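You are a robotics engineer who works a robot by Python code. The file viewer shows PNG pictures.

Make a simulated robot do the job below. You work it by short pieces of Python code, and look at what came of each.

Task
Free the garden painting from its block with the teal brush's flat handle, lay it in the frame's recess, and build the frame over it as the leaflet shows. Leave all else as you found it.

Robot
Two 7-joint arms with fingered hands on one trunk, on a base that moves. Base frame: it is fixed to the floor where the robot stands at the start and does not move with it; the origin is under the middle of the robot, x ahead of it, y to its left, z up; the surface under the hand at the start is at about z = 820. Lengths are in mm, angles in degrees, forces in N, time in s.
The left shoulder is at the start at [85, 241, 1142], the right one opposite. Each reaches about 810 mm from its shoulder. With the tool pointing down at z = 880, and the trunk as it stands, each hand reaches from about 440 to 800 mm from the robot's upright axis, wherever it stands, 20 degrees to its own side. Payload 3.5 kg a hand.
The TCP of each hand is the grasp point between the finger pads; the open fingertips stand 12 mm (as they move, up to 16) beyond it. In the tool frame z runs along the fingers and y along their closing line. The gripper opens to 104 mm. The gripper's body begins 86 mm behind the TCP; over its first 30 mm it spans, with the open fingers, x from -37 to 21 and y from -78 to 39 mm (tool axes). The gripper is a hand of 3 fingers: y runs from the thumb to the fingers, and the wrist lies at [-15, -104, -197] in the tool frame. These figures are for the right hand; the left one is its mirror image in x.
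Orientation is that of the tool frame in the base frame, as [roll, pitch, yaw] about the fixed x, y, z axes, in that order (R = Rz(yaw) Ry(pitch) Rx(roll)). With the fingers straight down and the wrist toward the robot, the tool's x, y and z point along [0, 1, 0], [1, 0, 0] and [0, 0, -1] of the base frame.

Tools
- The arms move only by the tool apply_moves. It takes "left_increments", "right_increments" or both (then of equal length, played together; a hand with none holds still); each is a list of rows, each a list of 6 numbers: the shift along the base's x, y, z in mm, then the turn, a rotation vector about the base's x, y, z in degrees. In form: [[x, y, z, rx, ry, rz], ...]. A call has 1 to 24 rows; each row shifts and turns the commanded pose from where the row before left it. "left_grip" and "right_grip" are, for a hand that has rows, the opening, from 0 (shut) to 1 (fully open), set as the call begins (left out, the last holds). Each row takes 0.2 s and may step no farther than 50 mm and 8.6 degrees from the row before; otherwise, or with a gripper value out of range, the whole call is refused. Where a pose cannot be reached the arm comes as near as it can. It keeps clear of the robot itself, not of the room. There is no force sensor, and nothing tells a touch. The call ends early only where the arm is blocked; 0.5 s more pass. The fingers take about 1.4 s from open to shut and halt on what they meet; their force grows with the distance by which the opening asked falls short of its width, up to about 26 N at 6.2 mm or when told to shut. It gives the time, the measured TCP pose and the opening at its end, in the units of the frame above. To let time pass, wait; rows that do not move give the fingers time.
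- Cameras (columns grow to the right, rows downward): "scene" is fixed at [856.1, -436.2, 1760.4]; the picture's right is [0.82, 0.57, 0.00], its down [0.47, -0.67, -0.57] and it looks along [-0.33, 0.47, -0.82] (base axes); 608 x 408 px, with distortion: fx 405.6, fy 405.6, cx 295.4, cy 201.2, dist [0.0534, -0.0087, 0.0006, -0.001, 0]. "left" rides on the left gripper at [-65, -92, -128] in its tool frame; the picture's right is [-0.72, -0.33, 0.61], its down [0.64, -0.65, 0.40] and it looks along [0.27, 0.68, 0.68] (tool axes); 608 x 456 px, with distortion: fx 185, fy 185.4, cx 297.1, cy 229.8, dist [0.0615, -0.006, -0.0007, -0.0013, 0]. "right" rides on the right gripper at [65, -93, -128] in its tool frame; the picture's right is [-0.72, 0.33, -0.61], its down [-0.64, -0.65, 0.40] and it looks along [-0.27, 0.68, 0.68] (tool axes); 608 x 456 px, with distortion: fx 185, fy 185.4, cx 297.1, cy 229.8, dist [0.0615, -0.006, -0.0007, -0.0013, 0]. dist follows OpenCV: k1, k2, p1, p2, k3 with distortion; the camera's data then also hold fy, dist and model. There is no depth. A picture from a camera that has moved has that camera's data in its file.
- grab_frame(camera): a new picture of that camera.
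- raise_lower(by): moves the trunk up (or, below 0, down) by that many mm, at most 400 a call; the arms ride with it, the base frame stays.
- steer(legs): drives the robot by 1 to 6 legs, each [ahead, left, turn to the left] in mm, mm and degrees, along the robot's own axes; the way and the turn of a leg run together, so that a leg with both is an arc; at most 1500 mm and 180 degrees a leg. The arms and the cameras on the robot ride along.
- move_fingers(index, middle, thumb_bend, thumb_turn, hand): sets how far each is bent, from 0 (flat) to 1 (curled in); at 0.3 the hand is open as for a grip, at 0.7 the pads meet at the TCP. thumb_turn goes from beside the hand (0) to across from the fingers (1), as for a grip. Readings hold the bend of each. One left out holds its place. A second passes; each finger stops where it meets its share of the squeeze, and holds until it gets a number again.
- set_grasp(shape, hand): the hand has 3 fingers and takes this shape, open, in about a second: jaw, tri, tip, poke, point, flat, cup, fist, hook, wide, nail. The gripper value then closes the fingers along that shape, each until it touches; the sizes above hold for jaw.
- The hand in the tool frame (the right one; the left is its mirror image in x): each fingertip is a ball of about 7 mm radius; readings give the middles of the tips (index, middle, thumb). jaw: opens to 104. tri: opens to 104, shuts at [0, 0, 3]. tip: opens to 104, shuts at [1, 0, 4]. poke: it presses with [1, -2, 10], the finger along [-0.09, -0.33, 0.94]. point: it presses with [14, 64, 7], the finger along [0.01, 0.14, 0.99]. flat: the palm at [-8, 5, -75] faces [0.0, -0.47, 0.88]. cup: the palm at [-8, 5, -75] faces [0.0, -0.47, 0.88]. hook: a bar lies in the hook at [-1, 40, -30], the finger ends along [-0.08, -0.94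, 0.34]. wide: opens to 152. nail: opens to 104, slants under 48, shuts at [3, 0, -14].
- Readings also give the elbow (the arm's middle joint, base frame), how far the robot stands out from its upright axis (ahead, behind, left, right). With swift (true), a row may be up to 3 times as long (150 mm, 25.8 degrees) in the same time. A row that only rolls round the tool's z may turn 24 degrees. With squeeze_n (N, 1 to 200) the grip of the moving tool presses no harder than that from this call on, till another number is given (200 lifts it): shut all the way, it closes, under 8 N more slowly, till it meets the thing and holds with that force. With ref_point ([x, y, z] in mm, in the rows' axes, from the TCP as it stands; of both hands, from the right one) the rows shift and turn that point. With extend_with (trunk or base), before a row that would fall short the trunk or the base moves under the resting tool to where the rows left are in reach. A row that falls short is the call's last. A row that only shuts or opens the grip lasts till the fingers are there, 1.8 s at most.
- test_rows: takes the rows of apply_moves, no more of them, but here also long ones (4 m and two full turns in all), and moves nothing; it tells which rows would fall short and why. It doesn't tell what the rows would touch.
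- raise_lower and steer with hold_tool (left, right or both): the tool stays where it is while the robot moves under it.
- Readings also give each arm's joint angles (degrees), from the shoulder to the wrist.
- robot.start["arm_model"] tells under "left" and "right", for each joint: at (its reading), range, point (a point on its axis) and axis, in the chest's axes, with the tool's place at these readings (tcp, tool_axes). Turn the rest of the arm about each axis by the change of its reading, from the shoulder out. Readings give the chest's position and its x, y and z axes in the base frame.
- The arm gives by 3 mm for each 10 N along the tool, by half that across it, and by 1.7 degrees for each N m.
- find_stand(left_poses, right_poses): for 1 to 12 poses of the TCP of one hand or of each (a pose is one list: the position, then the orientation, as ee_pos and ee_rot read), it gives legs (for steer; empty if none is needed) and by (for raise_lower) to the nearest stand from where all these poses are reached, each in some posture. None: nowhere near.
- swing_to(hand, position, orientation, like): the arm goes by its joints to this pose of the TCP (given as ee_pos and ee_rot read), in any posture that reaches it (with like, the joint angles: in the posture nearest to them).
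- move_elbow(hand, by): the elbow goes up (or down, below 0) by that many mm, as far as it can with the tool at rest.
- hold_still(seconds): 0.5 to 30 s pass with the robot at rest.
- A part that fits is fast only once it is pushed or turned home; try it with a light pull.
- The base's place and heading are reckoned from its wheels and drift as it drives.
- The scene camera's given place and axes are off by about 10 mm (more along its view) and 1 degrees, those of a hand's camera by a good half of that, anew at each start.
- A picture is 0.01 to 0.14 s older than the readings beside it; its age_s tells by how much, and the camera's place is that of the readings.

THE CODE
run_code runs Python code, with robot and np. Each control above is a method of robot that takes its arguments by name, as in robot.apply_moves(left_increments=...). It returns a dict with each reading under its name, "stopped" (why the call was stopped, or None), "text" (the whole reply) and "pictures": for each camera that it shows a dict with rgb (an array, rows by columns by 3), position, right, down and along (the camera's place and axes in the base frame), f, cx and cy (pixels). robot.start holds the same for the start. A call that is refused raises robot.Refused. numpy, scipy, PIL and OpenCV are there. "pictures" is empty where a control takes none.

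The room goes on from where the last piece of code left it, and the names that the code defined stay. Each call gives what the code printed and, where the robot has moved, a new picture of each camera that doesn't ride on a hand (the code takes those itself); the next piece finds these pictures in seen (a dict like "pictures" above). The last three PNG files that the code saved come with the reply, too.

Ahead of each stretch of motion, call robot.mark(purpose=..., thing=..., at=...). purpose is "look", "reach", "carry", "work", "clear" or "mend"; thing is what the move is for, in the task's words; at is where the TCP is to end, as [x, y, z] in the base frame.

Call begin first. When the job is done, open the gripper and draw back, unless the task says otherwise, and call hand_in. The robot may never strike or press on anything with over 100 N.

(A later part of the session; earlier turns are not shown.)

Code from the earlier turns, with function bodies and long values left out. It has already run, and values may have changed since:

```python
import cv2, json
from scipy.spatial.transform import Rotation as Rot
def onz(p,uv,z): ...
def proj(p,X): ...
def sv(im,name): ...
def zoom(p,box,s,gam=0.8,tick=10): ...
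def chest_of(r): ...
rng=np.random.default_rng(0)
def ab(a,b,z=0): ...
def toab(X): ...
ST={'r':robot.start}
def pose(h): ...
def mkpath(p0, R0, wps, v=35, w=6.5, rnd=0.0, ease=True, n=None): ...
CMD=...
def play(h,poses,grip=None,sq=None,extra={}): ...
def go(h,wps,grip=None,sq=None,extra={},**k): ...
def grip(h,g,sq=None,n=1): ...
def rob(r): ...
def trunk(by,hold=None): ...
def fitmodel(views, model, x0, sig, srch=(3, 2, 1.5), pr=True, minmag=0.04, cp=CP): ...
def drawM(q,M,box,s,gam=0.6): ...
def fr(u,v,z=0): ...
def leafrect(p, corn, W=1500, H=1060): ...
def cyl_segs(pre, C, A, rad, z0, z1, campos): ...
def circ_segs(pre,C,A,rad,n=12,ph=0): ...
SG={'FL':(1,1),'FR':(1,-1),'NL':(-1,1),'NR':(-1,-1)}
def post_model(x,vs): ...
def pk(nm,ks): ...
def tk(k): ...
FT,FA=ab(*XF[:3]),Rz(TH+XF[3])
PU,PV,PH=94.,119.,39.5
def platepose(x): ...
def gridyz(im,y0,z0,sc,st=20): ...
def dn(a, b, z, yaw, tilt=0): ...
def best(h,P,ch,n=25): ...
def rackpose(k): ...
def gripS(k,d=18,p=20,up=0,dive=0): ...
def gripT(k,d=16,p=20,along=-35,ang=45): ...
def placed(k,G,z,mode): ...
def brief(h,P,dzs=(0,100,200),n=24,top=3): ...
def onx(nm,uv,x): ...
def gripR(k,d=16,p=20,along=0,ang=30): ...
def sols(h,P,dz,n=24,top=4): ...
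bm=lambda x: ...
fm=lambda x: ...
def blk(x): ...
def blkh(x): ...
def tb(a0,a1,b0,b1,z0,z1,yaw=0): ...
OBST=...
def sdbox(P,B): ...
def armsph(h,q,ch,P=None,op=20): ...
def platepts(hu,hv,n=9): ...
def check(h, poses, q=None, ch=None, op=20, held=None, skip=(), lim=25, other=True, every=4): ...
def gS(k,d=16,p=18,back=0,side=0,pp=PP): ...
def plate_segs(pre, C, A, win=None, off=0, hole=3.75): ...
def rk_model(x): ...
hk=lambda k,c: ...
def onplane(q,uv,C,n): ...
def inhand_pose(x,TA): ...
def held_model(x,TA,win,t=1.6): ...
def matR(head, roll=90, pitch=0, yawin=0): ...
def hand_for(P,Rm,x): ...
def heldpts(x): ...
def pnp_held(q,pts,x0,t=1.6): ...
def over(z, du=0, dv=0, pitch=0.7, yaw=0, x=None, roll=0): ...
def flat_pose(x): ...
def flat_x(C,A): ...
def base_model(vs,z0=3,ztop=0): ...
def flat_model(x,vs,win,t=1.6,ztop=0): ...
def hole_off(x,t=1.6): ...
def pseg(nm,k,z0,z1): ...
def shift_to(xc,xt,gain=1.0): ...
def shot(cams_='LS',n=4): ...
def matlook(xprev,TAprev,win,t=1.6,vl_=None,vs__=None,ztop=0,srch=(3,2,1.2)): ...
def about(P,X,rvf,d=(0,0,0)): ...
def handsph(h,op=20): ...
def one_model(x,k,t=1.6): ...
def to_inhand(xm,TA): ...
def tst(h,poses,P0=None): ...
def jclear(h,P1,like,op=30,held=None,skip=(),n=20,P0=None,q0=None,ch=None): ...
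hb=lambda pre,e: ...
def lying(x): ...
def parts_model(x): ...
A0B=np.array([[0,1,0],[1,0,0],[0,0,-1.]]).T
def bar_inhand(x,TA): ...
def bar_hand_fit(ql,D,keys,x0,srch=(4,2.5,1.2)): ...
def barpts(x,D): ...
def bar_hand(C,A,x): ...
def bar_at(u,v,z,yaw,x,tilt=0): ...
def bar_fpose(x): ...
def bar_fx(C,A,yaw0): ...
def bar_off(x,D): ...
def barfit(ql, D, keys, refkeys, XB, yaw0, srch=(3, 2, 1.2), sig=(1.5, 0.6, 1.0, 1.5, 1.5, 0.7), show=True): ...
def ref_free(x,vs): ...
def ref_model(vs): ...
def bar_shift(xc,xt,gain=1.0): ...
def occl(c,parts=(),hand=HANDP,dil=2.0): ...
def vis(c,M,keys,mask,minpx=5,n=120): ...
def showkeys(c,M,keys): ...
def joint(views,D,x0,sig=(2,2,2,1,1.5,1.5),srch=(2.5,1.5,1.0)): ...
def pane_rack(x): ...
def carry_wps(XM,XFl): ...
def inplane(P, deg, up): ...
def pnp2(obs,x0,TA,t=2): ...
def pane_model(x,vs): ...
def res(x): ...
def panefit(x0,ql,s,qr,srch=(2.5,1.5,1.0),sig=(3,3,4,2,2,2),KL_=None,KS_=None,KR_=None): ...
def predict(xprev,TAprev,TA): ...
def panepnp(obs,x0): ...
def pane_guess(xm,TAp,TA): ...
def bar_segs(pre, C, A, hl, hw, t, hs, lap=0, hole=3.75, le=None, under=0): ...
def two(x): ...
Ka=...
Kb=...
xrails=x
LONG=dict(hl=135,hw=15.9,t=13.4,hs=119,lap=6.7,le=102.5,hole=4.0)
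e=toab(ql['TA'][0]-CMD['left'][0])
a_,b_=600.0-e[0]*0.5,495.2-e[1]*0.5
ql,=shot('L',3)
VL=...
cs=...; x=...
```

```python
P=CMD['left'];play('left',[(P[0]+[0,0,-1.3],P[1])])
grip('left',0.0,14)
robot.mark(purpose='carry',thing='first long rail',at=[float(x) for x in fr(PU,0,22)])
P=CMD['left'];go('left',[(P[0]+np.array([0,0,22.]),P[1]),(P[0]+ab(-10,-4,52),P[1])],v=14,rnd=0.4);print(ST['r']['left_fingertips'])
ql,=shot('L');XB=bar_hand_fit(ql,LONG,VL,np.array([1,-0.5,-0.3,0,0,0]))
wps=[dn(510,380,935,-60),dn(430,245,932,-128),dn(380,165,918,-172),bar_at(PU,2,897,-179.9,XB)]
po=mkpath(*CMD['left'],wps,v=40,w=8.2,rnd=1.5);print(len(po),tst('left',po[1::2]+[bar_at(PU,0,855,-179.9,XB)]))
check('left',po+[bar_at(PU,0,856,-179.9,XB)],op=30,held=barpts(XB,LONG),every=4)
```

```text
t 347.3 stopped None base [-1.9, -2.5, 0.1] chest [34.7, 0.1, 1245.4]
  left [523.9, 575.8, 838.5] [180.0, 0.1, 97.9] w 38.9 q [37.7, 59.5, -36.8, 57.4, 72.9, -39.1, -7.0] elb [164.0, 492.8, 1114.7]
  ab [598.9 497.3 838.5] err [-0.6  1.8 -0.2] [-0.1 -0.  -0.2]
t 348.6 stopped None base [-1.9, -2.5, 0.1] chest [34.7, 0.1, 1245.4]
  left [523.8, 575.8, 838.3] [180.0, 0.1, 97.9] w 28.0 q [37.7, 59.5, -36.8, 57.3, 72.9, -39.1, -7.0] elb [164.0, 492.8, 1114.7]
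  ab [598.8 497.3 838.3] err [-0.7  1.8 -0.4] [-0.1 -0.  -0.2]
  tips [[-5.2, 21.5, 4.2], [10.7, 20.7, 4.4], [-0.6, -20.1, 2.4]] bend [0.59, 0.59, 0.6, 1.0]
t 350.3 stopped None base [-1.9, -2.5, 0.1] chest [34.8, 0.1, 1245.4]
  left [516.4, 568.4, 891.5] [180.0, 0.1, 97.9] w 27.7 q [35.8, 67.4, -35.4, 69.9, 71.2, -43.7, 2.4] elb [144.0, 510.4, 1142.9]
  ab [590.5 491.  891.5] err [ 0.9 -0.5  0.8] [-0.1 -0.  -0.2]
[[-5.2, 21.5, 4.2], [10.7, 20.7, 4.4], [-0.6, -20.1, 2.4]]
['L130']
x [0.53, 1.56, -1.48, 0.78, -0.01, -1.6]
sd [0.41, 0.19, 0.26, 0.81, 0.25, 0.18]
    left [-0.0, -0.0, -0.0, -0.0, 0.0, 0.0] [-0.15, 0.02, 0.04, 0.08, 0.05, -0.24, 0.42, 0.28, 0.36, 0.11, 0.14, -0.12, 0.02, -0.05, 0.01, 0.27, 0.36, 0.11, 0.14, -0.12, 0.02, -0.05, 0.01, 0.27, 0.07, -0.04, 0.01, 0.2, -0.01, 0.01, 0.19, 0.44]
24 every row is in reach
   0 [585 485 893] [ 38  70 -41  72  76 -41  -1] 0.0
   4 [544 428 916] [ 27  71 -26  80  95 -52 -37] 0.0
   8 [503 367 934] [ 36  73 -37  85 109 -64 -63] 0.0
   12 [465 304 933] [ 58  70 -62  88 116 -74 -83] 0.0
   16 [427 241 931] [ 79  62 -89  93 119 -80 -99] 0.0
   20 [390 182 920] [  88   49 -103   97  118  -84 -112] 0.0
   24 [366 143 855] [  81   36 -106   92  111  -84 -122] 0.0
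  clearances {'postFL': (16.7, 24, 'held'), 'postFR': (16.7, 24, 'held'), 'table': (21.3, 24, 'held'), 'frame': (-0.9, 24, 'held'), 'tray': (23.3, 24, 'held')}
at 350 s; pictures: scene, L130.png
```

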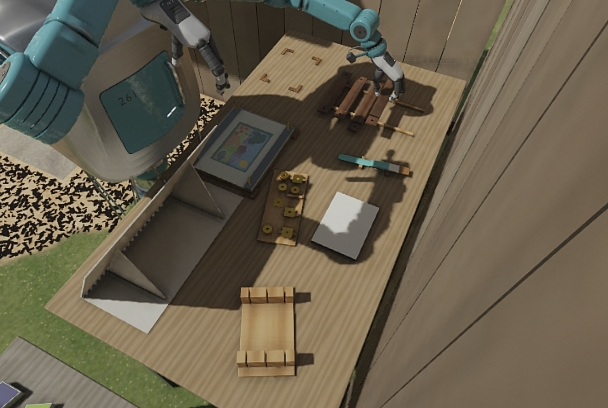

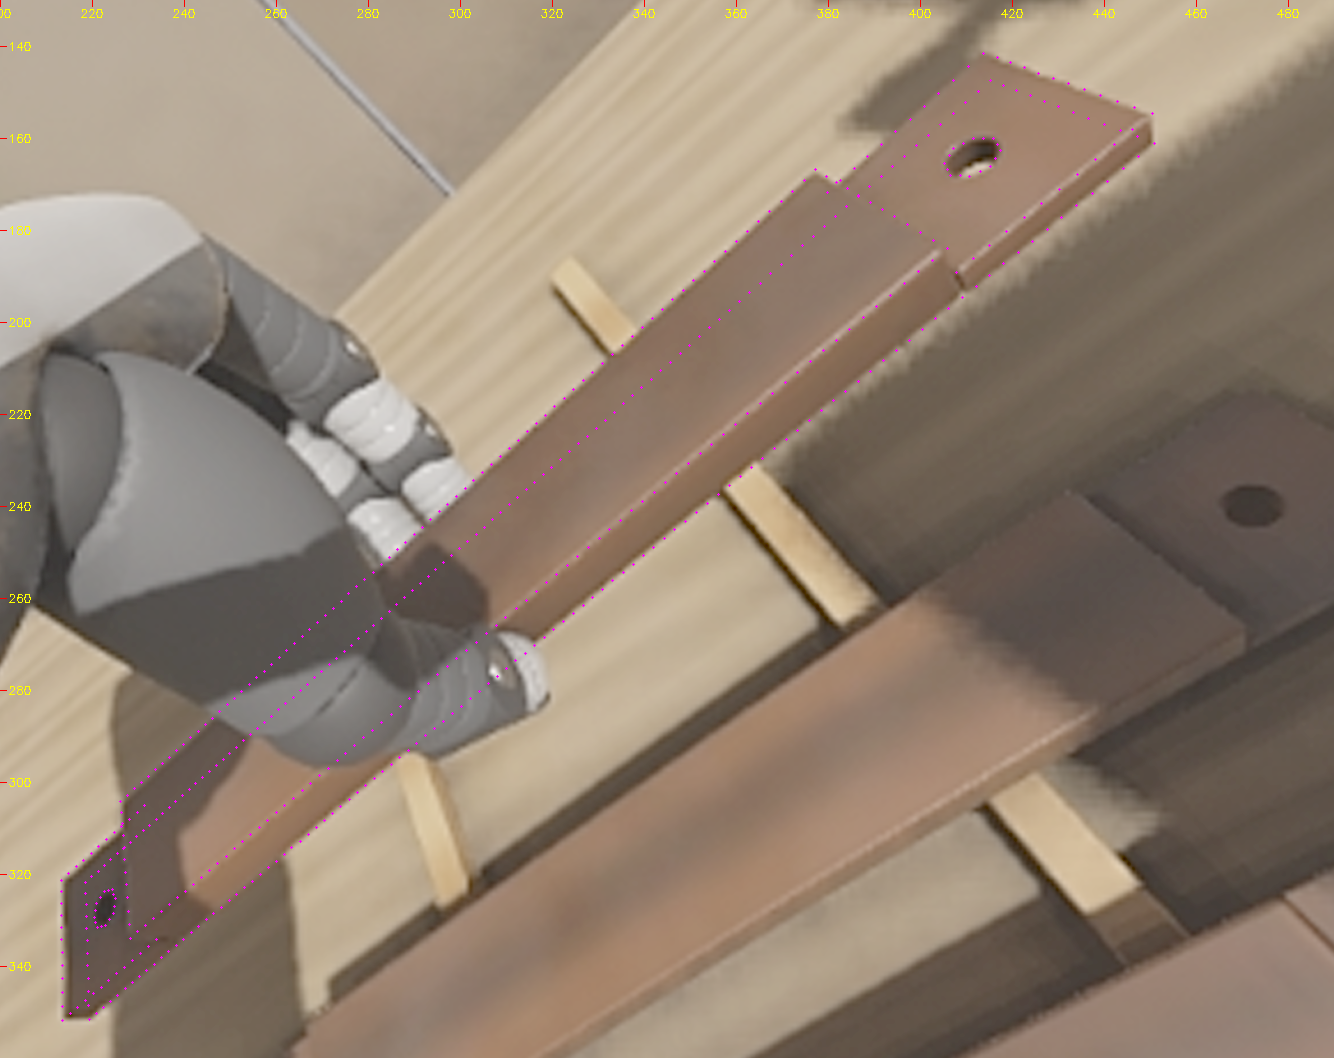

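```python
play('left',po);print(ST['r']['left_fingertips'])
def armmask(c,op=30):
    C_,r_,nm=armsph('left',np.array(ST['r']['left_joint angles']),chest_of(ST['r']),pose('left'),op);H,W=c['rgb'].shape[:2];m=np.zeros((456*4,608*4),np.uint8)
    dirs=rng.normal(size=(150,3));dirs/=np.linalg.norm(dirs,axis=1)[:,None]
    groups=[[0,3],[3,6],[1,4],[4,20],[20,7],[2,5],[5,8],[8,9],[6,10],[7,11],[10,11,12,13],[9,14],[12,13,14,15],[15,16],[16,17],[18,19],[19,17]]+[[i,i+1] for i in range(21,len(C_)-1)]
    for g in groups:
        u=proj(c,np.concatenate([C_[i]+dirs*(r_[i]+3) for i in g]));u=u[u[:,0]>-900]
        if len(u)>3: cv2.fillConvexPoly(m,cv2.convexHull((u*4).astype(np.int32)),1)
    if c['cam']=='scene':
        B=OBST['leaflet'];Pq=np.array([B[0]+B[1]@(B[2]*np.array([i,j,k])) for i in(-1,1) for j in (-1,1) for k in(-1,1)]);u=proj(c,Pq);u=u[u[:,0]>-900]
        cv2.fillConvexPoly(m,cv2.convexHull((u*4).astype(np.int32)),1)
    return cv2.dilate(m,np.ones((9,9),np.uint8))
def silh(c,C_,A_,D):
    # the bar's edges that form its outline (or show well) from this camera
    p=(np.array(c['position'])-C_)@A_;lap=D.get('lap',0);un=D.get('under',0);K=[]
    for nm,sg in (('n',-1),('f',1)):
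        facing=p[0]*sg>D['hw']
        if facing: K.append('B'+nm)
        else: K.append(nm)
        if facing and un>0: K+=['er'+nm,'el'+nm]
        if not facing and lap>0: K+=[('er'+nm,0.3,0.95),('el'+nm,0.3,0.95)]
    for nm,sg in (('r',-1),('l',1)): K.append(('B'+nm if p[1]*sg>D['hl'] else nm,0.12,0.88))
    return K
def refkeys(c,pre):
    ztop=ST.get('postfrom',11)
    return ['wL','wN','wF','wR']+([k for P_ in SG for k in pseg(pre,P_,ztop,38)] if c['cam']!='scene' else [])
def barlook(D,XB,yaw0,cams_='LSR',extraL=(),occ=(),srch=(3,2,1.2),show=True,x0=None,holes=True,shots=None):
    cs_=shots or shot(cams_,5);ql=cs_[0];DD={k:v for k,v in D.items() if k!='tb'}
    x0=bar_fx(*bar_inhand(XB,ql['TA']),yaw0) if x0 is None else x0;C_,A_=bar_fpose(x0);vs={c['cam'][0].upper():c for c in cs_}
    Mb=bar_segs('',C_,A_,**DD);Mr=ref_model(vs);M={**Mb,**Mr};V=[]
    for c in cs_:
        pre=c['cam'][0].upper();hm=occl(c,[],dil=1.5) if pre=='L' else armmask(c)
        kb=vis(c,M,silh(c,C_,A_,DD),hm,minpx=4 if pre!='L' else 6)
        if pre=='L' and holes: kb+=hb('','r')*2+hb('','l')
        kr=vis(c,M,refkeys(c,pre),hm|occl(c,[Mb]+list(occ),hand=None,dil=2 if pre!='S' else 1.3),minpx=5)
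        if pre=='L': kr+=[k for k in kr if k[0][0]=='L']
        V.append((c,kb+kr,{'L':4,'S':5,'R':4}[pre],{'L':0.3,'S':0.25,'R':0.3}[pre]))
    mod=lambda x:{**bar_segs('',*bar_fpose(x),**DD),**ref_model(vs)}
    x,cs=fitmodel(V,mod,x0,[2,2,2,1,1.5,1.5],srch=srch,minmag=0.02,pr=False,cp={'left':(1.0,0.15),'right':(2.0,0.3),'scene':(2.0,0.1)});M=mod(x)
    print('pose',np.round(x,2).tolist());bar_off(x,D);C_,A_=bar_fpose(x);T,Ah=cs[0]['TA']
    xb=np.r_[Ah.T@(C_-T),np.degrees(Rot.from_matrix(Ah.T@A_@A0B.T).as_rotvec())];print('in hand',np.round(xb,2).tolist())
    if show:
        ims=[];Ms={k:v for k,v in M.items() if k[0] not in 'SRog' }
        for sg in (-1,1):
            u=proj(cs[0],[C_+A_@np.array([0,sg*D['hs'],-15])])[0];x0_,y0_=int(u[0])-40,int(u[1])-35;bx=(x0_,y0_,x0_+80,y0_+70)
            ims.append(np.vstack([drawM(cs[0],Ms,bx,6,0.5),zoom(cs[0],bx,6,0.5)]))
        o=[]
        for c,v in list(zip(cs,V))[1:]:
            u=proj(c,[C_])[0];r_=60 if c['cam']=='scene' else 105;x0_,y0_=int(np.clip(u[0]-r_,0,600-2*r_)),int(np.clip(u[1]-r_,0,455-2*r_));o.append(drawM(c,showkeys(c,M,v[1]),(x0_,y0_,x0_+2*r_,y0_+2*r_),210/r_,0.5)[:420,:420])
        if len(o)==2: ims.append(np.vstack(o))
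        sv(np.hstack(ims),ql['name']+'.png')
    ST['shots']=cs_;ST['cs']=cs
    return xb,x
XB2,xf=barlook(LONG,XB,180)
```

```text
t 355.6 stopped None base [-1.9, -2.5, 0.1] chest [35.2, 0.3, 1246.9]
  left [342.0, 194.3, 896.7] [179.2, 0.1, -83.2] w 27.9 q [64.4, 39.0, -76.2, 97.7, 99.6, -103.2, -113.7] elb [275.2, 409.0, 1118.9]
  ab [365.7 144.8 896.7] err [-0.3 -0.6  1.2] [ 0.12  0.02 -0.15]
[[-5.2, 21.5, 4.2], [11.9, 22.1, 4.0], [0.9, -20.1, 2.9]]
['L131', 'S74', 'R35']
pose [92.97, 0.15, 897.37, 178.95, -0.73, 1.76]
holes - posts (u,v,gap) {'FL': [1.6, 0.3, 12.9], 'FR': [-2.8, 0.3, 9.9]}
in hand [0.73, 2.12, -1.16, 2.43, -0.67, -0.6]
at 356 s; pictures: scene, L131.png
```

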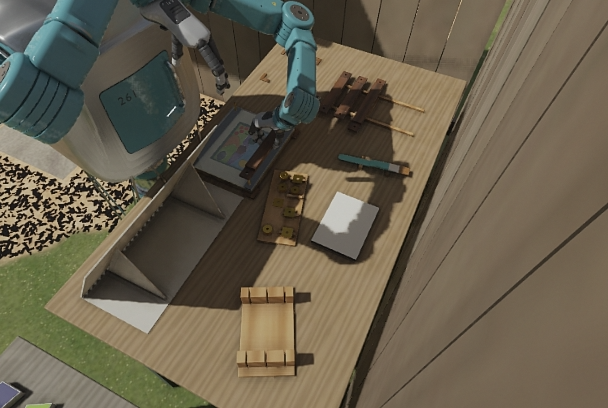

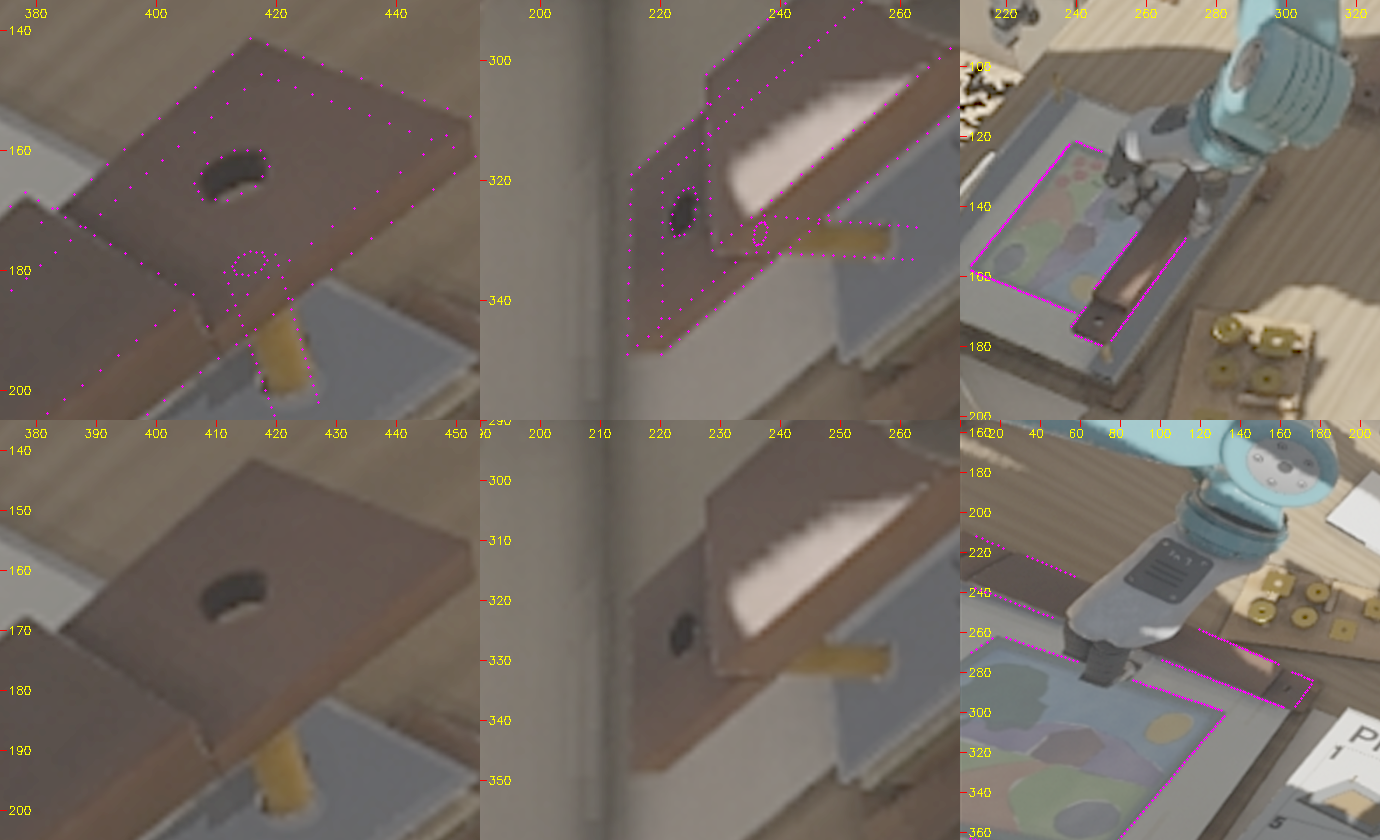

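```python
XB=XB2;go('left',[bar_shift(xf,[PU,0,888.8,180,0,0.6])],v=4)
XB,xf=barlook(LONG,XB,180)
```

```text
t 356.7 stopped None base [-1.9, -2.5, 0.1] chest [35.2, 0.3, 1246.9]
  left [342.5, 194.9, 887.5] [178.4, -0.5, -82.0] w 27.9 q [63.4, 38.8, -76.1, 95.4, 99.7, -102.6, -115.0] elb [273.8, 407.6, 1119.0]
  ab [366.3 145.3 887.5] err [-0.7  0.   0.7] [ 0.25 -0.33 -0.01]
['L132', 'S75', 'R36']
pose [94.87, 0.75, 889.5, 180.1, -0.3, 1.17]
holes - posts (u,v,gap) {'FL': [0.9, 0.8, 4.1], 'FR': [1.4, 0.8, 2.9]}
in hand [1.07, 1.91, -1.47, 2.83, -0.86, -0.43]
at 357 s; pictures: scene, L132.png
```

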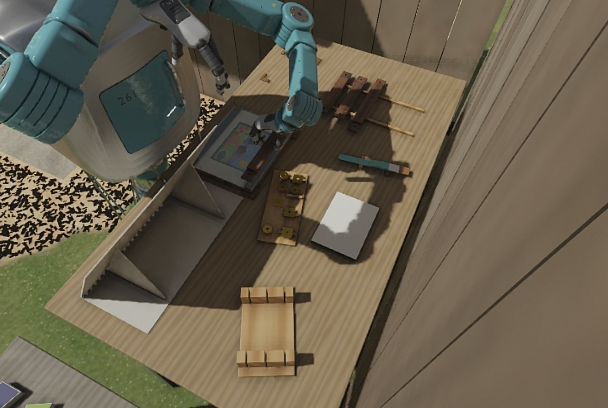

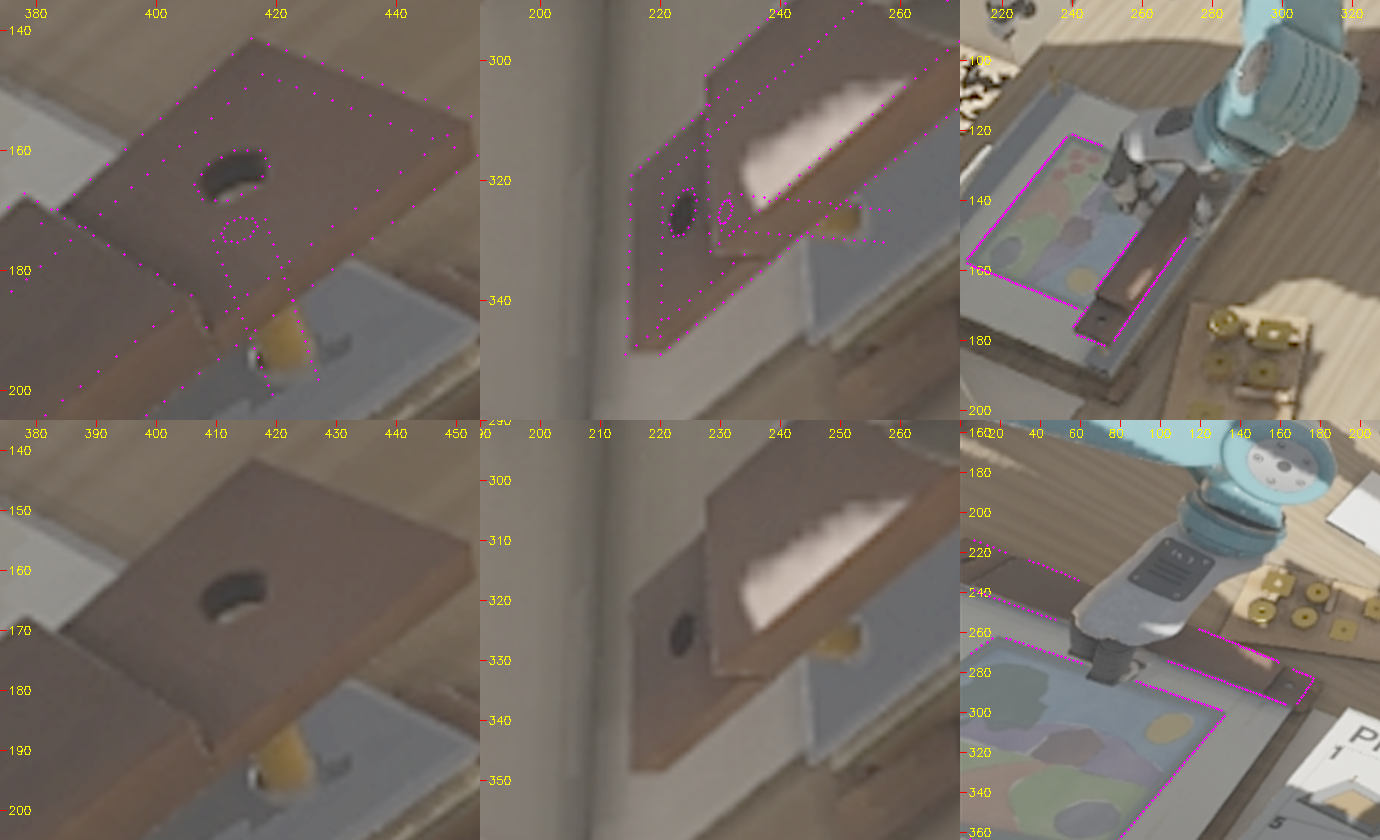

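```python
Pn=bar_shift(xf,[PU+0.1,0.1,888.2,180,-0.1,xf[5]])
play('left',[Pn]+[(Pn[0]+[0,0,-z],Pn[1]) for z in (2.5,5.5,8.5)])
XB2,xf=barlook(LONG,XB,180)
```

```text
t 358.0 stopped None base [-1.9, -2.5, 0.1] chest [35.1, 0.3, 1246.9]
  left [342.0, 195.1, 876.6] [178.1, -0.9, -81.9] w 27.9 q [62.4, 38.3, -76.4, 94.2, 98.8, -101.8, -116.4] elb [268.0, 406.1, 1111.5]
  ab [365.8 145.6 876.6] err [-0.4  1.  -0.4] [ 0.05 -0.03  0.19]
['L133', 'S76', 'R37']
pose [94.44, 0.49, 878.59, 180.27, -1.09, 1.07]
holes - posts (u,v,gap) {'FL': [0.1, 0.7, -5.1], 'FR': [1.2, 0.8, -9.7]}
in hand [0.69, 1.6, -1.7, 2.86, -2.05, -0.62]
at 358 s; pictures: scene, L133.png
```

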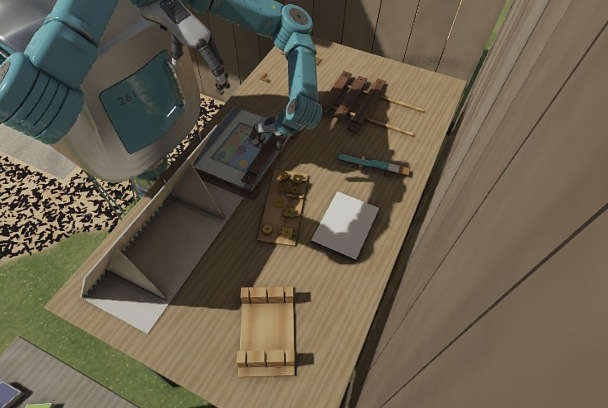

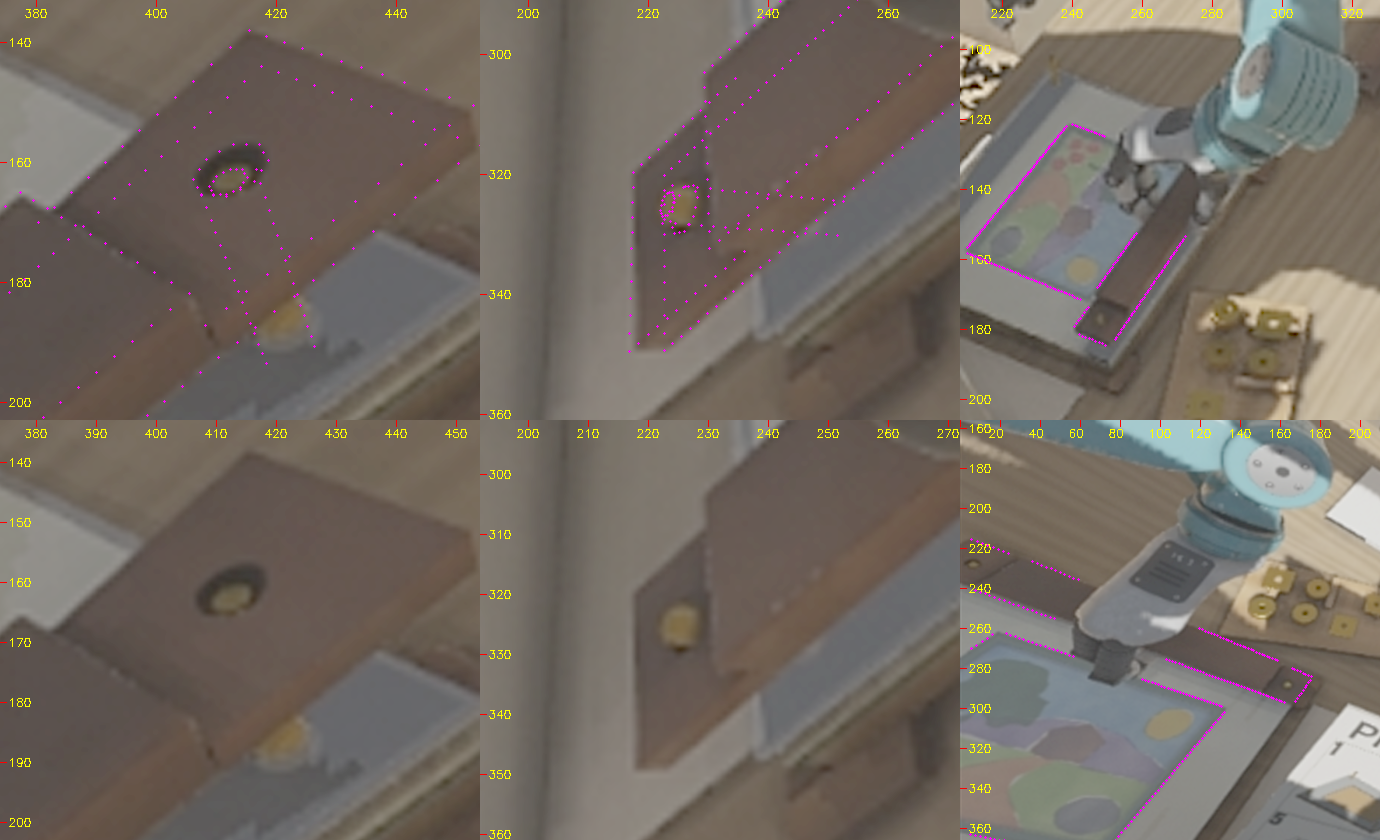

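```python
P=CMD['left'];go('left',[(P[0]+FA@np.array([-0.3,-0.5,-22.8]),P[1])],v=5);print(ST['r']['left_fingertips'])
XB2,xf=barlook(LONG,XB2,180,holes=False,srch=(4,2,1.2))
```

```text
t 359.6 stopped None base [-1.9, -2.5, 0.1] chest [33.6, -1.0, 1246.6]
  left [343.2, 193.5, 854.4] [178.1, -0.9, -82.0] w 28.1 q [60.7, 37.0, -77.2, 91.0, 96.6, -100.3, -118.9] elb [271.0, 399.4, 1099.4]
  ab [366.8 143.9 854.4] err [ 0.9 -0.3  0.2] [ 0.05 -0.03  0.09]
[[-5.7, 21.8, 3.4], [10.6, 21.9, 3.8], [0.3, -20.0, 3.2]]
['L134', 'S77', 'R38']
pose [95.04, -0.83, 857.16, 179.92, 0.09, 1.09]
holes - posts (u,v,gap) {'FL': [1.5, -0.8, -29.0], 'FR': [1.1, -0.8, -28.6]}
in hand [0.74, 2.29, -1.67, 3.01, -0.86, -0.34]
at 360 s; pictures: scene, L134.png
```

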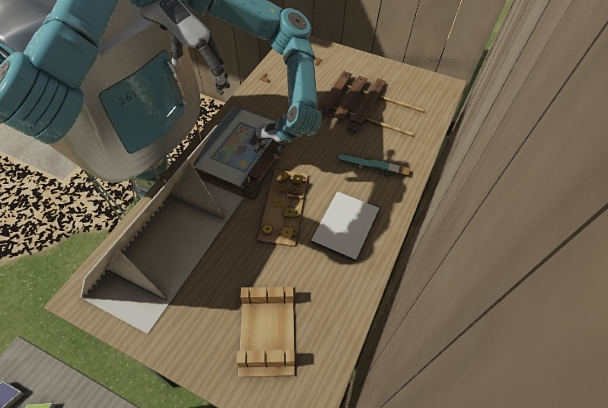

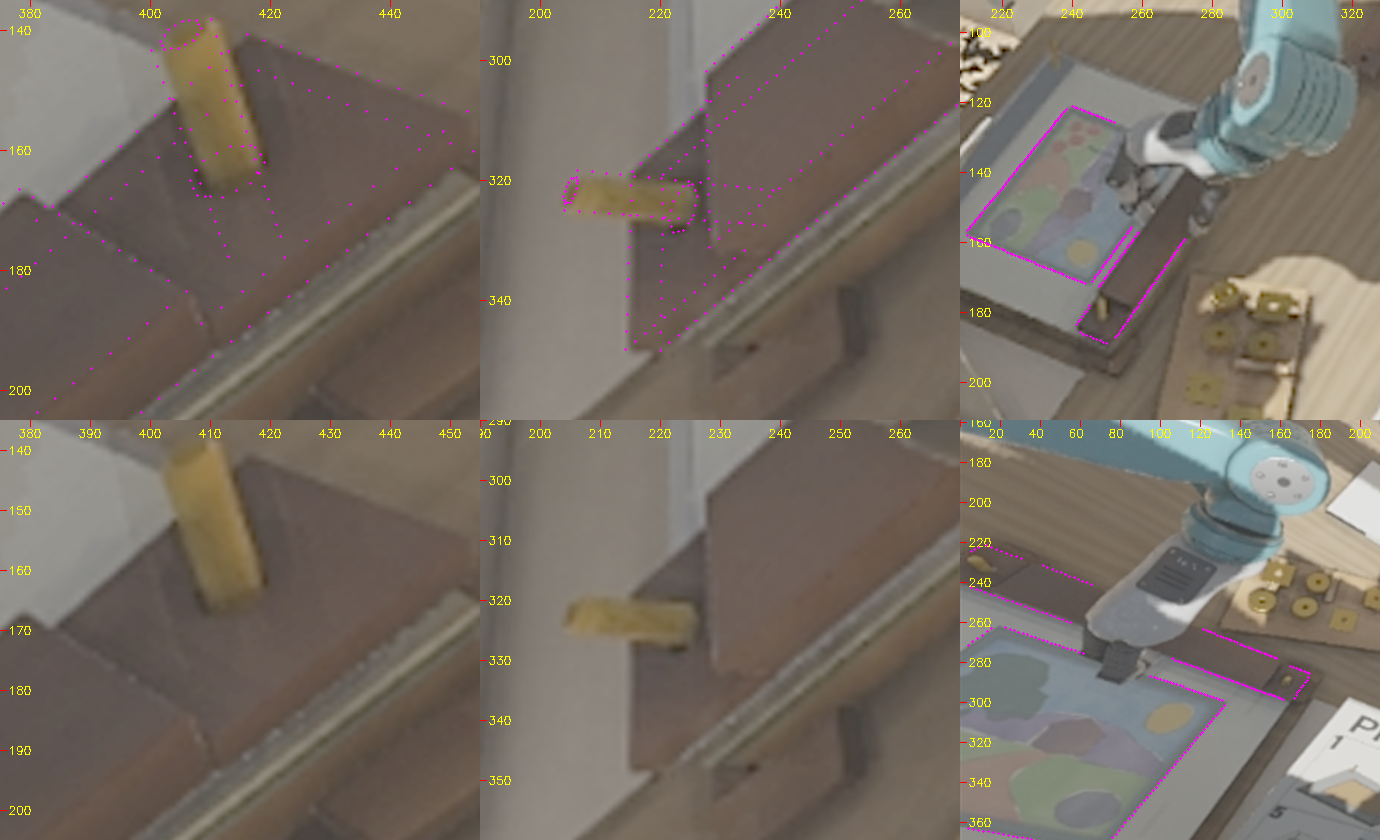

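```python
robot.mark(purpose='clear',thing='first long rail',at=[float(x) for x in fr(PU,0,122)])
grip('left',0.40)
XB2,xfa=barlook(LONG,XB2,180,holes=False,srch=(3,2,1.2),x0=xf)
print(ST['r']['left_fingertips'])
```

```text
t 361.2 stopped None base [-1.9, -2.5, 0.1] chest [34.0, -1.1, 1246.5]
  left [344.5, 192.5, 853.5] [178.0, -1.0, -82.0] w 45.6 q [60.7, 36.9, -77.2, 90.7, 96.7, -100.3, -119.1] elb [271.6, 398.0, 1105.5]
  ab [367.9 142.7 853.5] err [ 2.  -1.5 -0.7] [-0.05  0.07  0.09]
  tips [[-5.3, 32.3, 3.9], [11.1, 30.9, 4.6], [-0.3, -28.1, 3.3]] bend [0.51, 0.52, 0.54, 1.0]
['L135', 'S78', 'R39']
pose [94.83, -0.99, 856.33, 179.94, -0.06, 1.49]
holes - posts (u,v,gap) {'FL': [1.3, -1.0, -29.5], 'FR': [1.1, -1.0, -29.8]}
in hand [0.85, 3.55, -1.31, 3.37, -1.08, -0.33]
[[-5.3, 32.3, 3.9], [11.1, 30.9, 4.6], [-0.3, -28.1, 3.3]]
at 361 s; pictures: scene, L135.png
```

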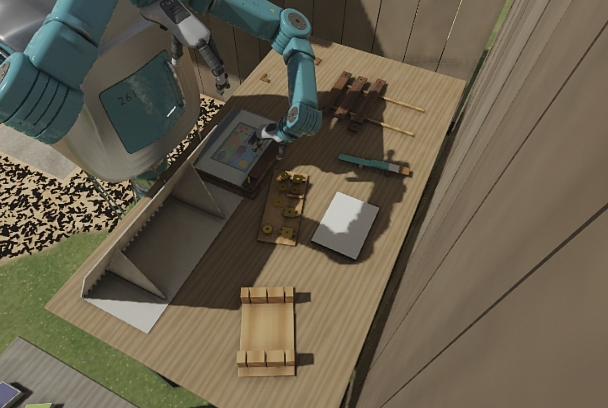

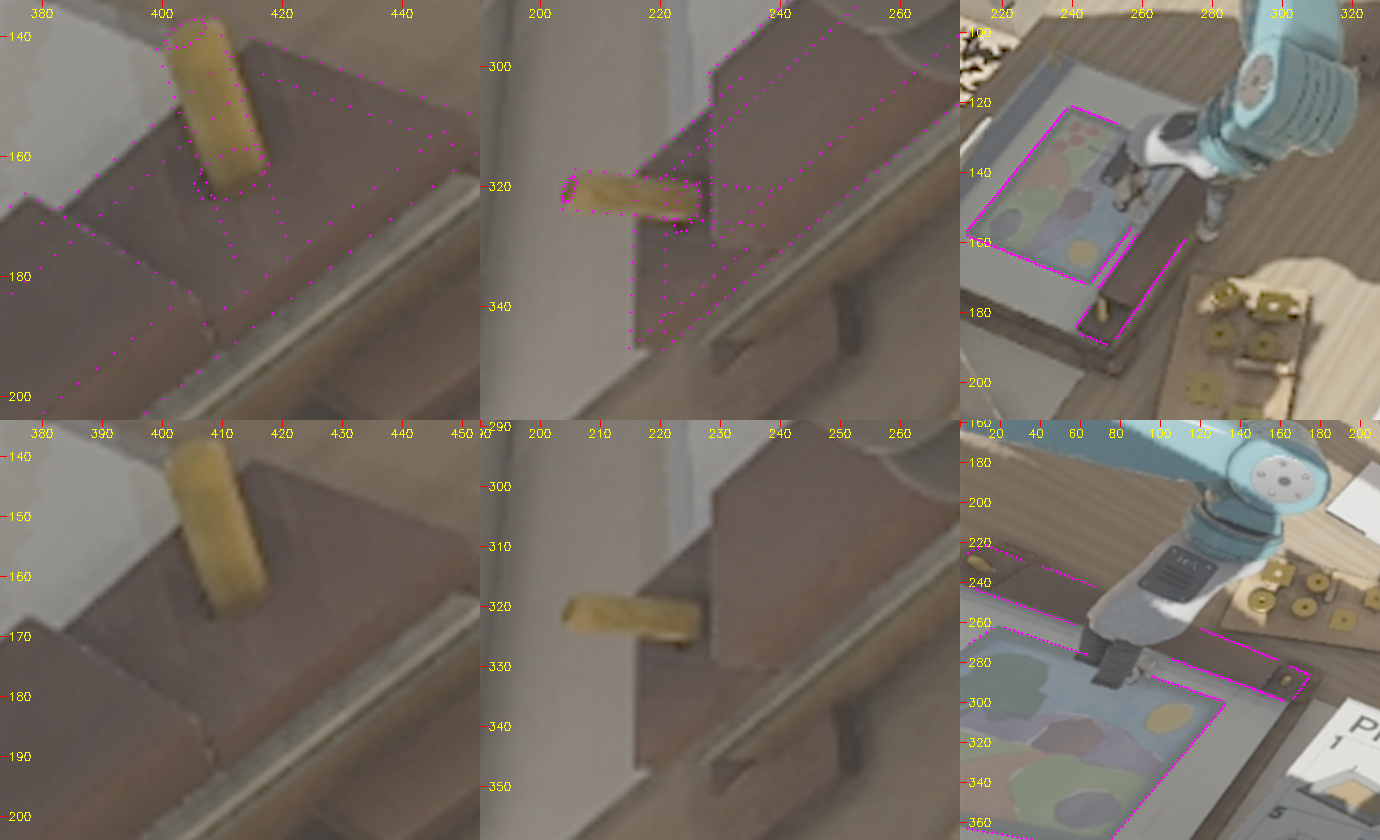

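```python
trunk(100)
robot.mark(purpose='reach',thing='second long rail',at=[float(x) for x in ab(541.7,495,840)])
wps=[dn(420,250,945,-125),dn(490,400,925,-45),dn(541,495,885,0.1)]
po=mkpath(*CMD['left'],wps,v=42,w=8.2,rnd=1.5);t=tst('left',po[1::2]+po[-1:]+[dn(541,495,839,0.1)]);print(len(po),t)
check('left',po,op=40,every=4)
if t.startswith('every'):
    play('left',po)
    ql,=shot('L')
    K1=[('Bn',0.3,0.62),('Bn',0.72,0.98),('f',0.02,0.45),('f',0.85,0.98),('erf',0.2,0.95),('r',0.1,0.9),('l',0.1,0.9),('sr',0.1,0.9)]+hb('','r')*2+hb('','l')
    x,cs=fitmodel([(ql,K1,4,0.3)],lambda x:bar_segs('',*lying(x[:4]),**LONG),[541.7,496,840.3,0.2],[3,3,3,1],srch=(3,2,1.2),minmag=0.02,cp={'left':(0.01,0.005)})
    sv(drawM(cs[0],bar_segs('',*lying(x[:4]),**LONG),(200,130,520,420),4.2,0.55),'c35.png');print(np.round(toab(ql['TA'][0]),1))
```

```text
t 363.0 stopped None base [-1.8, -2.5, 0.1] chest [16.1, -0.7, 1346.7]
  left [343.3, 193.4, 953.4] [178.1, -0.9, -82.1] w 41.7 q [48.9, 31.5, -61.3, 85.6, 86.9, -111.0, -121.5] elb [240.3, 376.8, 1168.8]
  right [347.3, -1.7, 1358.2] [179.8, -0.2, 90.0] w 103.6 q [113.7, 11.0, -65.6, 112.7, 82.7, -115.1, 96.7] elb [315.0, -272.0, 1465.0]
  ab [366.9 143.7 953.4] err [ 1.  -0.4 -0.8] [ 0.05 -0.03 -0.01]
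  ab [ 343.7  -50.  1358.2] err [0.3 1.5 0.1] [ 0.07 -0.21 -0.  ]
24 every row is in reach
   0 [369 151 954] [  51   34  -66   86   91 -107 -120] 0.0
   4 [400 210 948] [  61   50  -81   83  108  -84 -111] 0.0
   8 [430 271 942] [  54   60  -74   80  114  -71 -100] 0.0
   12 [458 331 934] [ 32  64 -47  77 109 -62 -82] 0.0
   16 [486 391 925] [ 15  62 -23  76  97 -52 -59] 0.0
   20 [520 456 901] [ 17  62 -29  69  86 -36 -29] 0.0
   23 [541 495 885] [ 27  62 -44  60  76 -27  -3] 0.0
  clearances {}
t 368.3 stopped None base [-1.9, -2.5, 0.1] chest [15.7, -0.8, 1346.6]
  left [465.5, 565.4, 885.3] [179.9, -0.1, 98.2] w 41.7 q [25.6, 61.4, -40.6, 61.1, 74.2, -28.7, -2.8] elb [116.2, 498.2, 1202.3]
  ab [539.7 495.1 885.3] err [-1.3  0.1  0.3] [ 0.1 -0.1  0.1]
['L136']
x [541.74, 496.89, 840.27, 0.19]
sd [0.16, 0.13, 0.25, 0.06]
    left [0.0, -0.0, 0.0, -0.0, -0.0, -0.0] [-0.13, 0.01, 0.16, 0.09, 0.23, -0.27, -0.11, -0.14, 0.22, 0.45, -0.04, -0.15, 0.08, 0.1, 0.05, 0.04, 0.22, 0.45, -0.04, -0.15, 0.08, 0.1, 0.05, 0.04, -0.04, -0.07, -0.06, -0.08, -0.26, 0.01, 0.16, 0.65]
[540.4 494.9 885.3]
at 368 s; pictures: scene, c35.png
```

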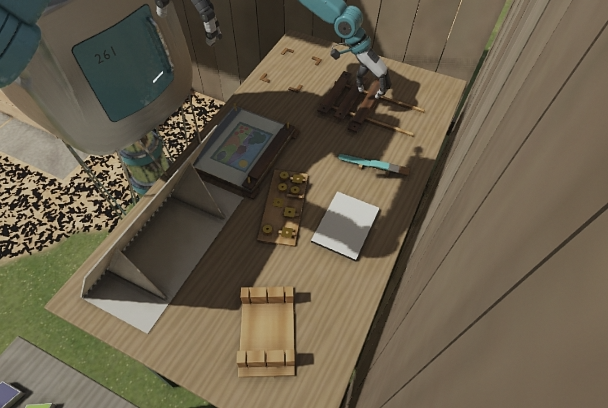

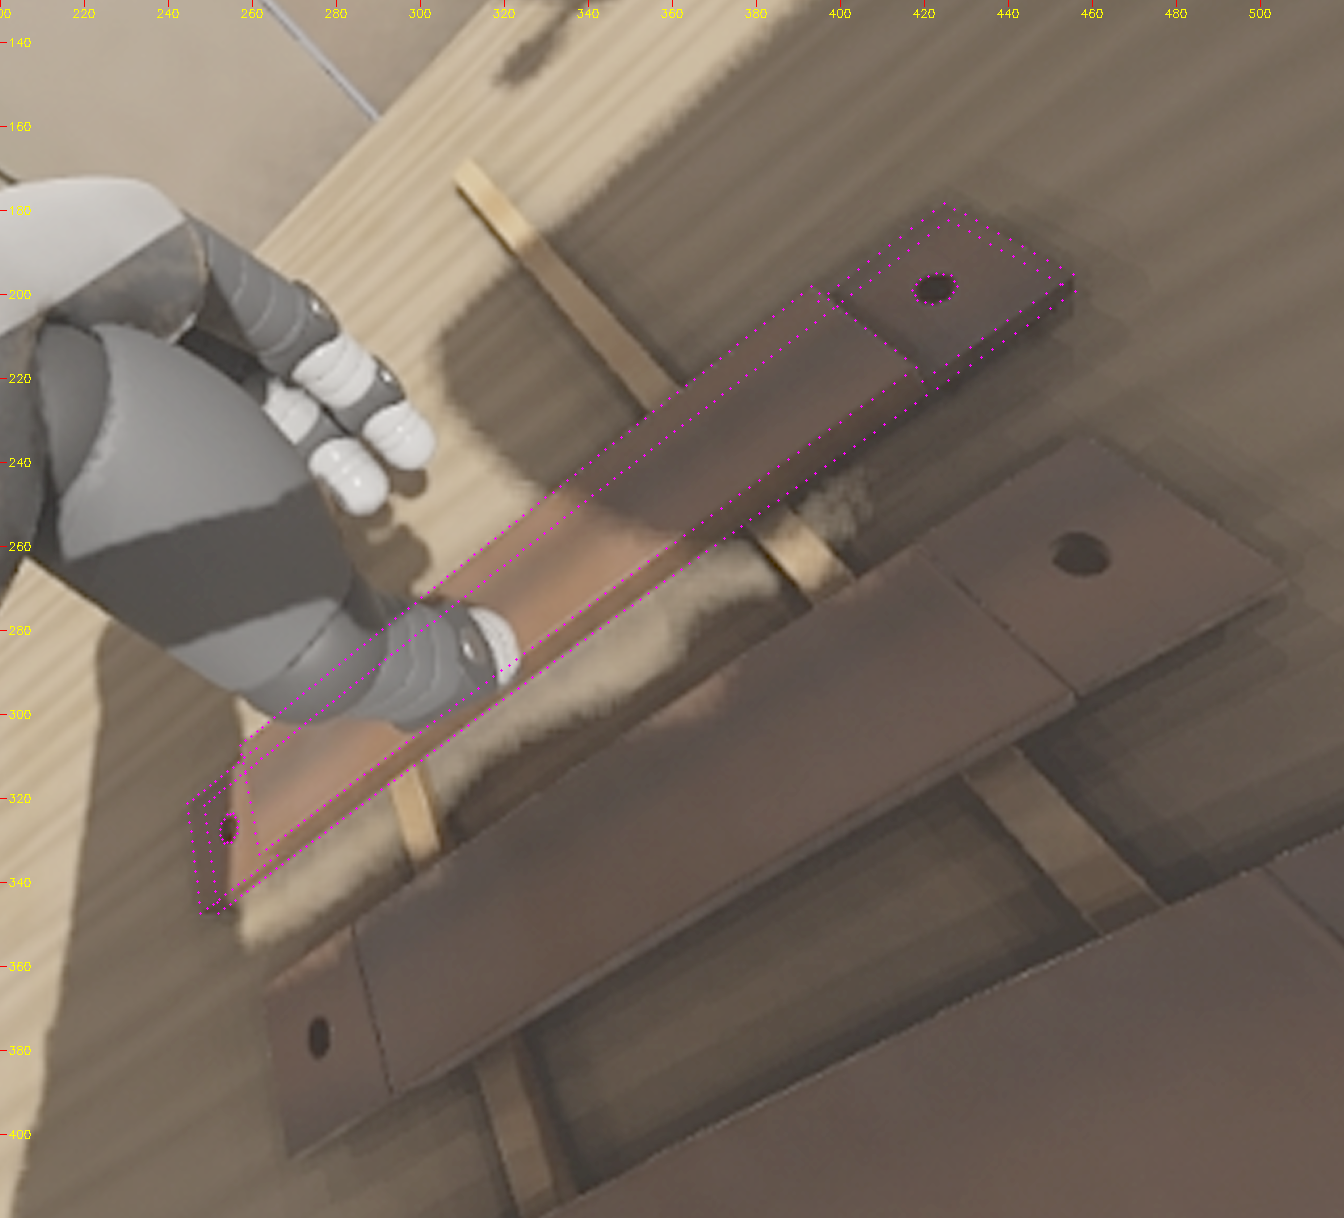

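```python
x1=x.copy();qh2=ql
def sh(x): return bar_segs('',*lying(x[:4]),hl=x[4],hw=x[5],t=x[6],hs=94,le=x[7],under=6.7,hole=4)
xh2,_=fitmodel([(ql,[('f',0.2,0.95),('n',0.2,0.8),('r',0.1,0.9),('l',0.1,0.9),('sr',0.1,0.9),('sl',0.1,0.9),('Bn',0.3,0.7)]+hb('','r')+hb('','l'),4,0.3)],sh,[483.5,496.5,840.5,0,110,16,13.4,77.5],[3,3,3,1,1,0.5,0.3,1],srch=(4,2,1.2),minmag=0.02,cp={'left':(0.01,0.005)})
e=toab(ql['TA'][0]-CMD['left'][0]);a_,b_=x1[0]-0.3-e[0]*0.7,x1[1]-1.0-e[1]*0.7
go('left',[dn(a_,b_,857,0.1),dn(a_,b_,838.8,0.1)],v=14,grip=0.40)
ql,=shot('L',3);T=toab(ql['TA'][0]);print(np.round(T,1),ST['r']['left_fingertips'])
x,cs=fitmodel([(ql,VL,4,0.3)],lambda x:bar_segs('',*lying(x[:4]),**LONG),x1[:4],[3,3,3,1],srch=(3,2,1.2),minmag=0.02,cp={'left':(0.01,0.005)},pr=False)
d=x[:3]-T;print('rail - TCP',np.round(d,1))
if abs(d[0])<2.5 and -2<d[1]<4 and -0.8<d[2]<2.5:
    grip('left',0.0,14)
    robot.mark(purpose='carry',thing='second long rail',at=[float(x) for x in fr(-PU,0,22)])
    P=CMD['left'];go('left',[(P[0]+np.array([0,0,22.]),P[1]),(P[0]+ab(-6,-6,52),P[1])],v=14,rnd=0.4);print(ST['r']['left_fingertips'])
    ql,=shot('L');XB=bar_hand_fit(ql,LONG,VL,np.array([d[1],0.5,-d[2],0,0,-1]))
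    wps=[dn(465,380,935,-55),dn(330,230,932,-120),dn(212,160,918,-174),bar_at(-PU,0,897,-179.9,XB)]
    po=mkpath(*CMD['left'],wps,v=42,w=8.2,rnd=1.5);print(len(po),tst('left',po[1::2]+[bar_at(-PU,0,856,-179.9,XB)]))
    check('left',po+[bar_at(-PU,0,857,-179.9,XB)],op=30,held=barpts(XB,LONG),every=4)
```

```text
x [481.46, 496.59, 840.75, 0.21, 109.82, 15.82, 13.38, 78.04]
sd [0.09, 0.13, 0.28, 0.07, 0.24, 0.08, 0.29, 0.22]
    left [0.0, 0.0, -0.0, 0.0, -0.0, -0.0] [-0.0, -0.17, -0.07, -0.29, 0.02, 0.42, -0.02, 0.07, 0.24, -0.1, -0.13, -0.23, 0.19, -0.17, -0.25, -0.03, 0.15, 0.09, 0.33, 0.17, 0.16, 0.03, 0.07]
t 369.6 stopped None base [-1.9, -2.5, 0.1] chest [15.8, -0.8, 1346.5]
  left [467.0, 566.6, 838.8] [179.9, -0.1, 98.1] w 41.7 q [27.3, 52.9, -39.1, 47.4, 81.7, -26.0, -18.6] elb [141.0, 468.1, 1174.8]
  ab [541.3 496.1 838.8] err [-0.5  0.1  0. ] [ 0.1 -0.1 -0. ]
['L137']
[541.4 496.1 839.1] [[-6.2, 28.0, 4.3], [10.5, 28.5, 4.2], [-0.4, -28.5, 3.2]]
rail - TCP [0.3 0.5 0.2]
t 371.1 stopped None base [-1.9, -2.5, 0.1] chest [15.7, -0.8, 1346.6]
  left [466.6, 566.8, 838.6] [179.9, -0.1, 98.1] w 26.8 q [27.3, 53.0, -39.1, 47.4, 81.6, -26.0, -18.5] elb [141.0, 468.1, 1174.8]
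  ab [540.9 496.3 838.6] err [-0.9  0.4 -0.2] [ 0.1 -0.1 -0. ]
  tips [[-6.1, 19.4, 4.3], [10.6, 19.5, 3.9], [-0.4, -23.6, 3.4]] bend [0.61, 0.61, 0.58, 1.0]
t 372.7 stopped None base [-1.9, -2.5, 0.1] chest [15.8, -0.8, 1346.6]
  left [462.1, 559.5, 889.3] [179.9, -0.2, 98.1] w 26.8 q [23.4, 63.2, -39.8, 65.2, 71.0, -28.7, 1.9] elb [112.1, 500.6, 1212.4]
  ab [535.5 489.7 889.3] err [-0.4 -0.2 -1.5] [ 0.2 -0.1 -0. ]
[[-6.1, 19.4, 4.3], [10.6, 19.5, 3.9], [-0.4, -23.6, 3.4]]
['L138']
x [-0.44, -0.61, -0.2, 1.1, -0.11, -0.06]
sd [0.38, 0.21, 0.28, 0.9, 0.24, 0.18]
    left [0.0, 0.0, 0.0, 0.0, -0.0, -0.0] [-0.21, -0.07, 0.2, 0.19, 0.1, -0.12, 0.39, 0.28, -0.03, 0.19, 0.56, 0.99, 0.15, -0.01, -0.1, 0.03, -0.03, 0.19, 0.56, 0.99, 0.15, -0.01, -0.1, 0.03, -0.06, -0.04, -0.02, -0.05, 0.0, 0.05, 0.23, 0.3]
24 every row is in reach
   0 [531 483 894] [ 23  64 -40  66  76 -29  -4] 0.0
   4 [491 420 919] [ 10  64 -22  77  93 -42 -44] 0.0
   8 [440 352 934] [ 11  67 -25  86 102 -55 -68] 0.0
   12 [372 277 933] [ 27  70 -50  98 106 -60 -84] 0.0
   16 [304 215 929] [ 48  65 -80 108 103 -65 -94] 0.0
   20 [233 172 920] [ 57  53 -95 116  93 -72 -99] 0.0
   24 [176 141 857] [  48   40 -100  110   82  -74 -103] 0.0
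  clearances {'leaflet': (15.1, 24, 'held'), 'postNL': (16.7, 24, 'held'), 'postNR': (16.7, 24, 'held'), 'table': (22.3, 24, 'held'), 'frame': (0.1, 24, 'held')}
at 373 s; pictures: scene, L138.png
```

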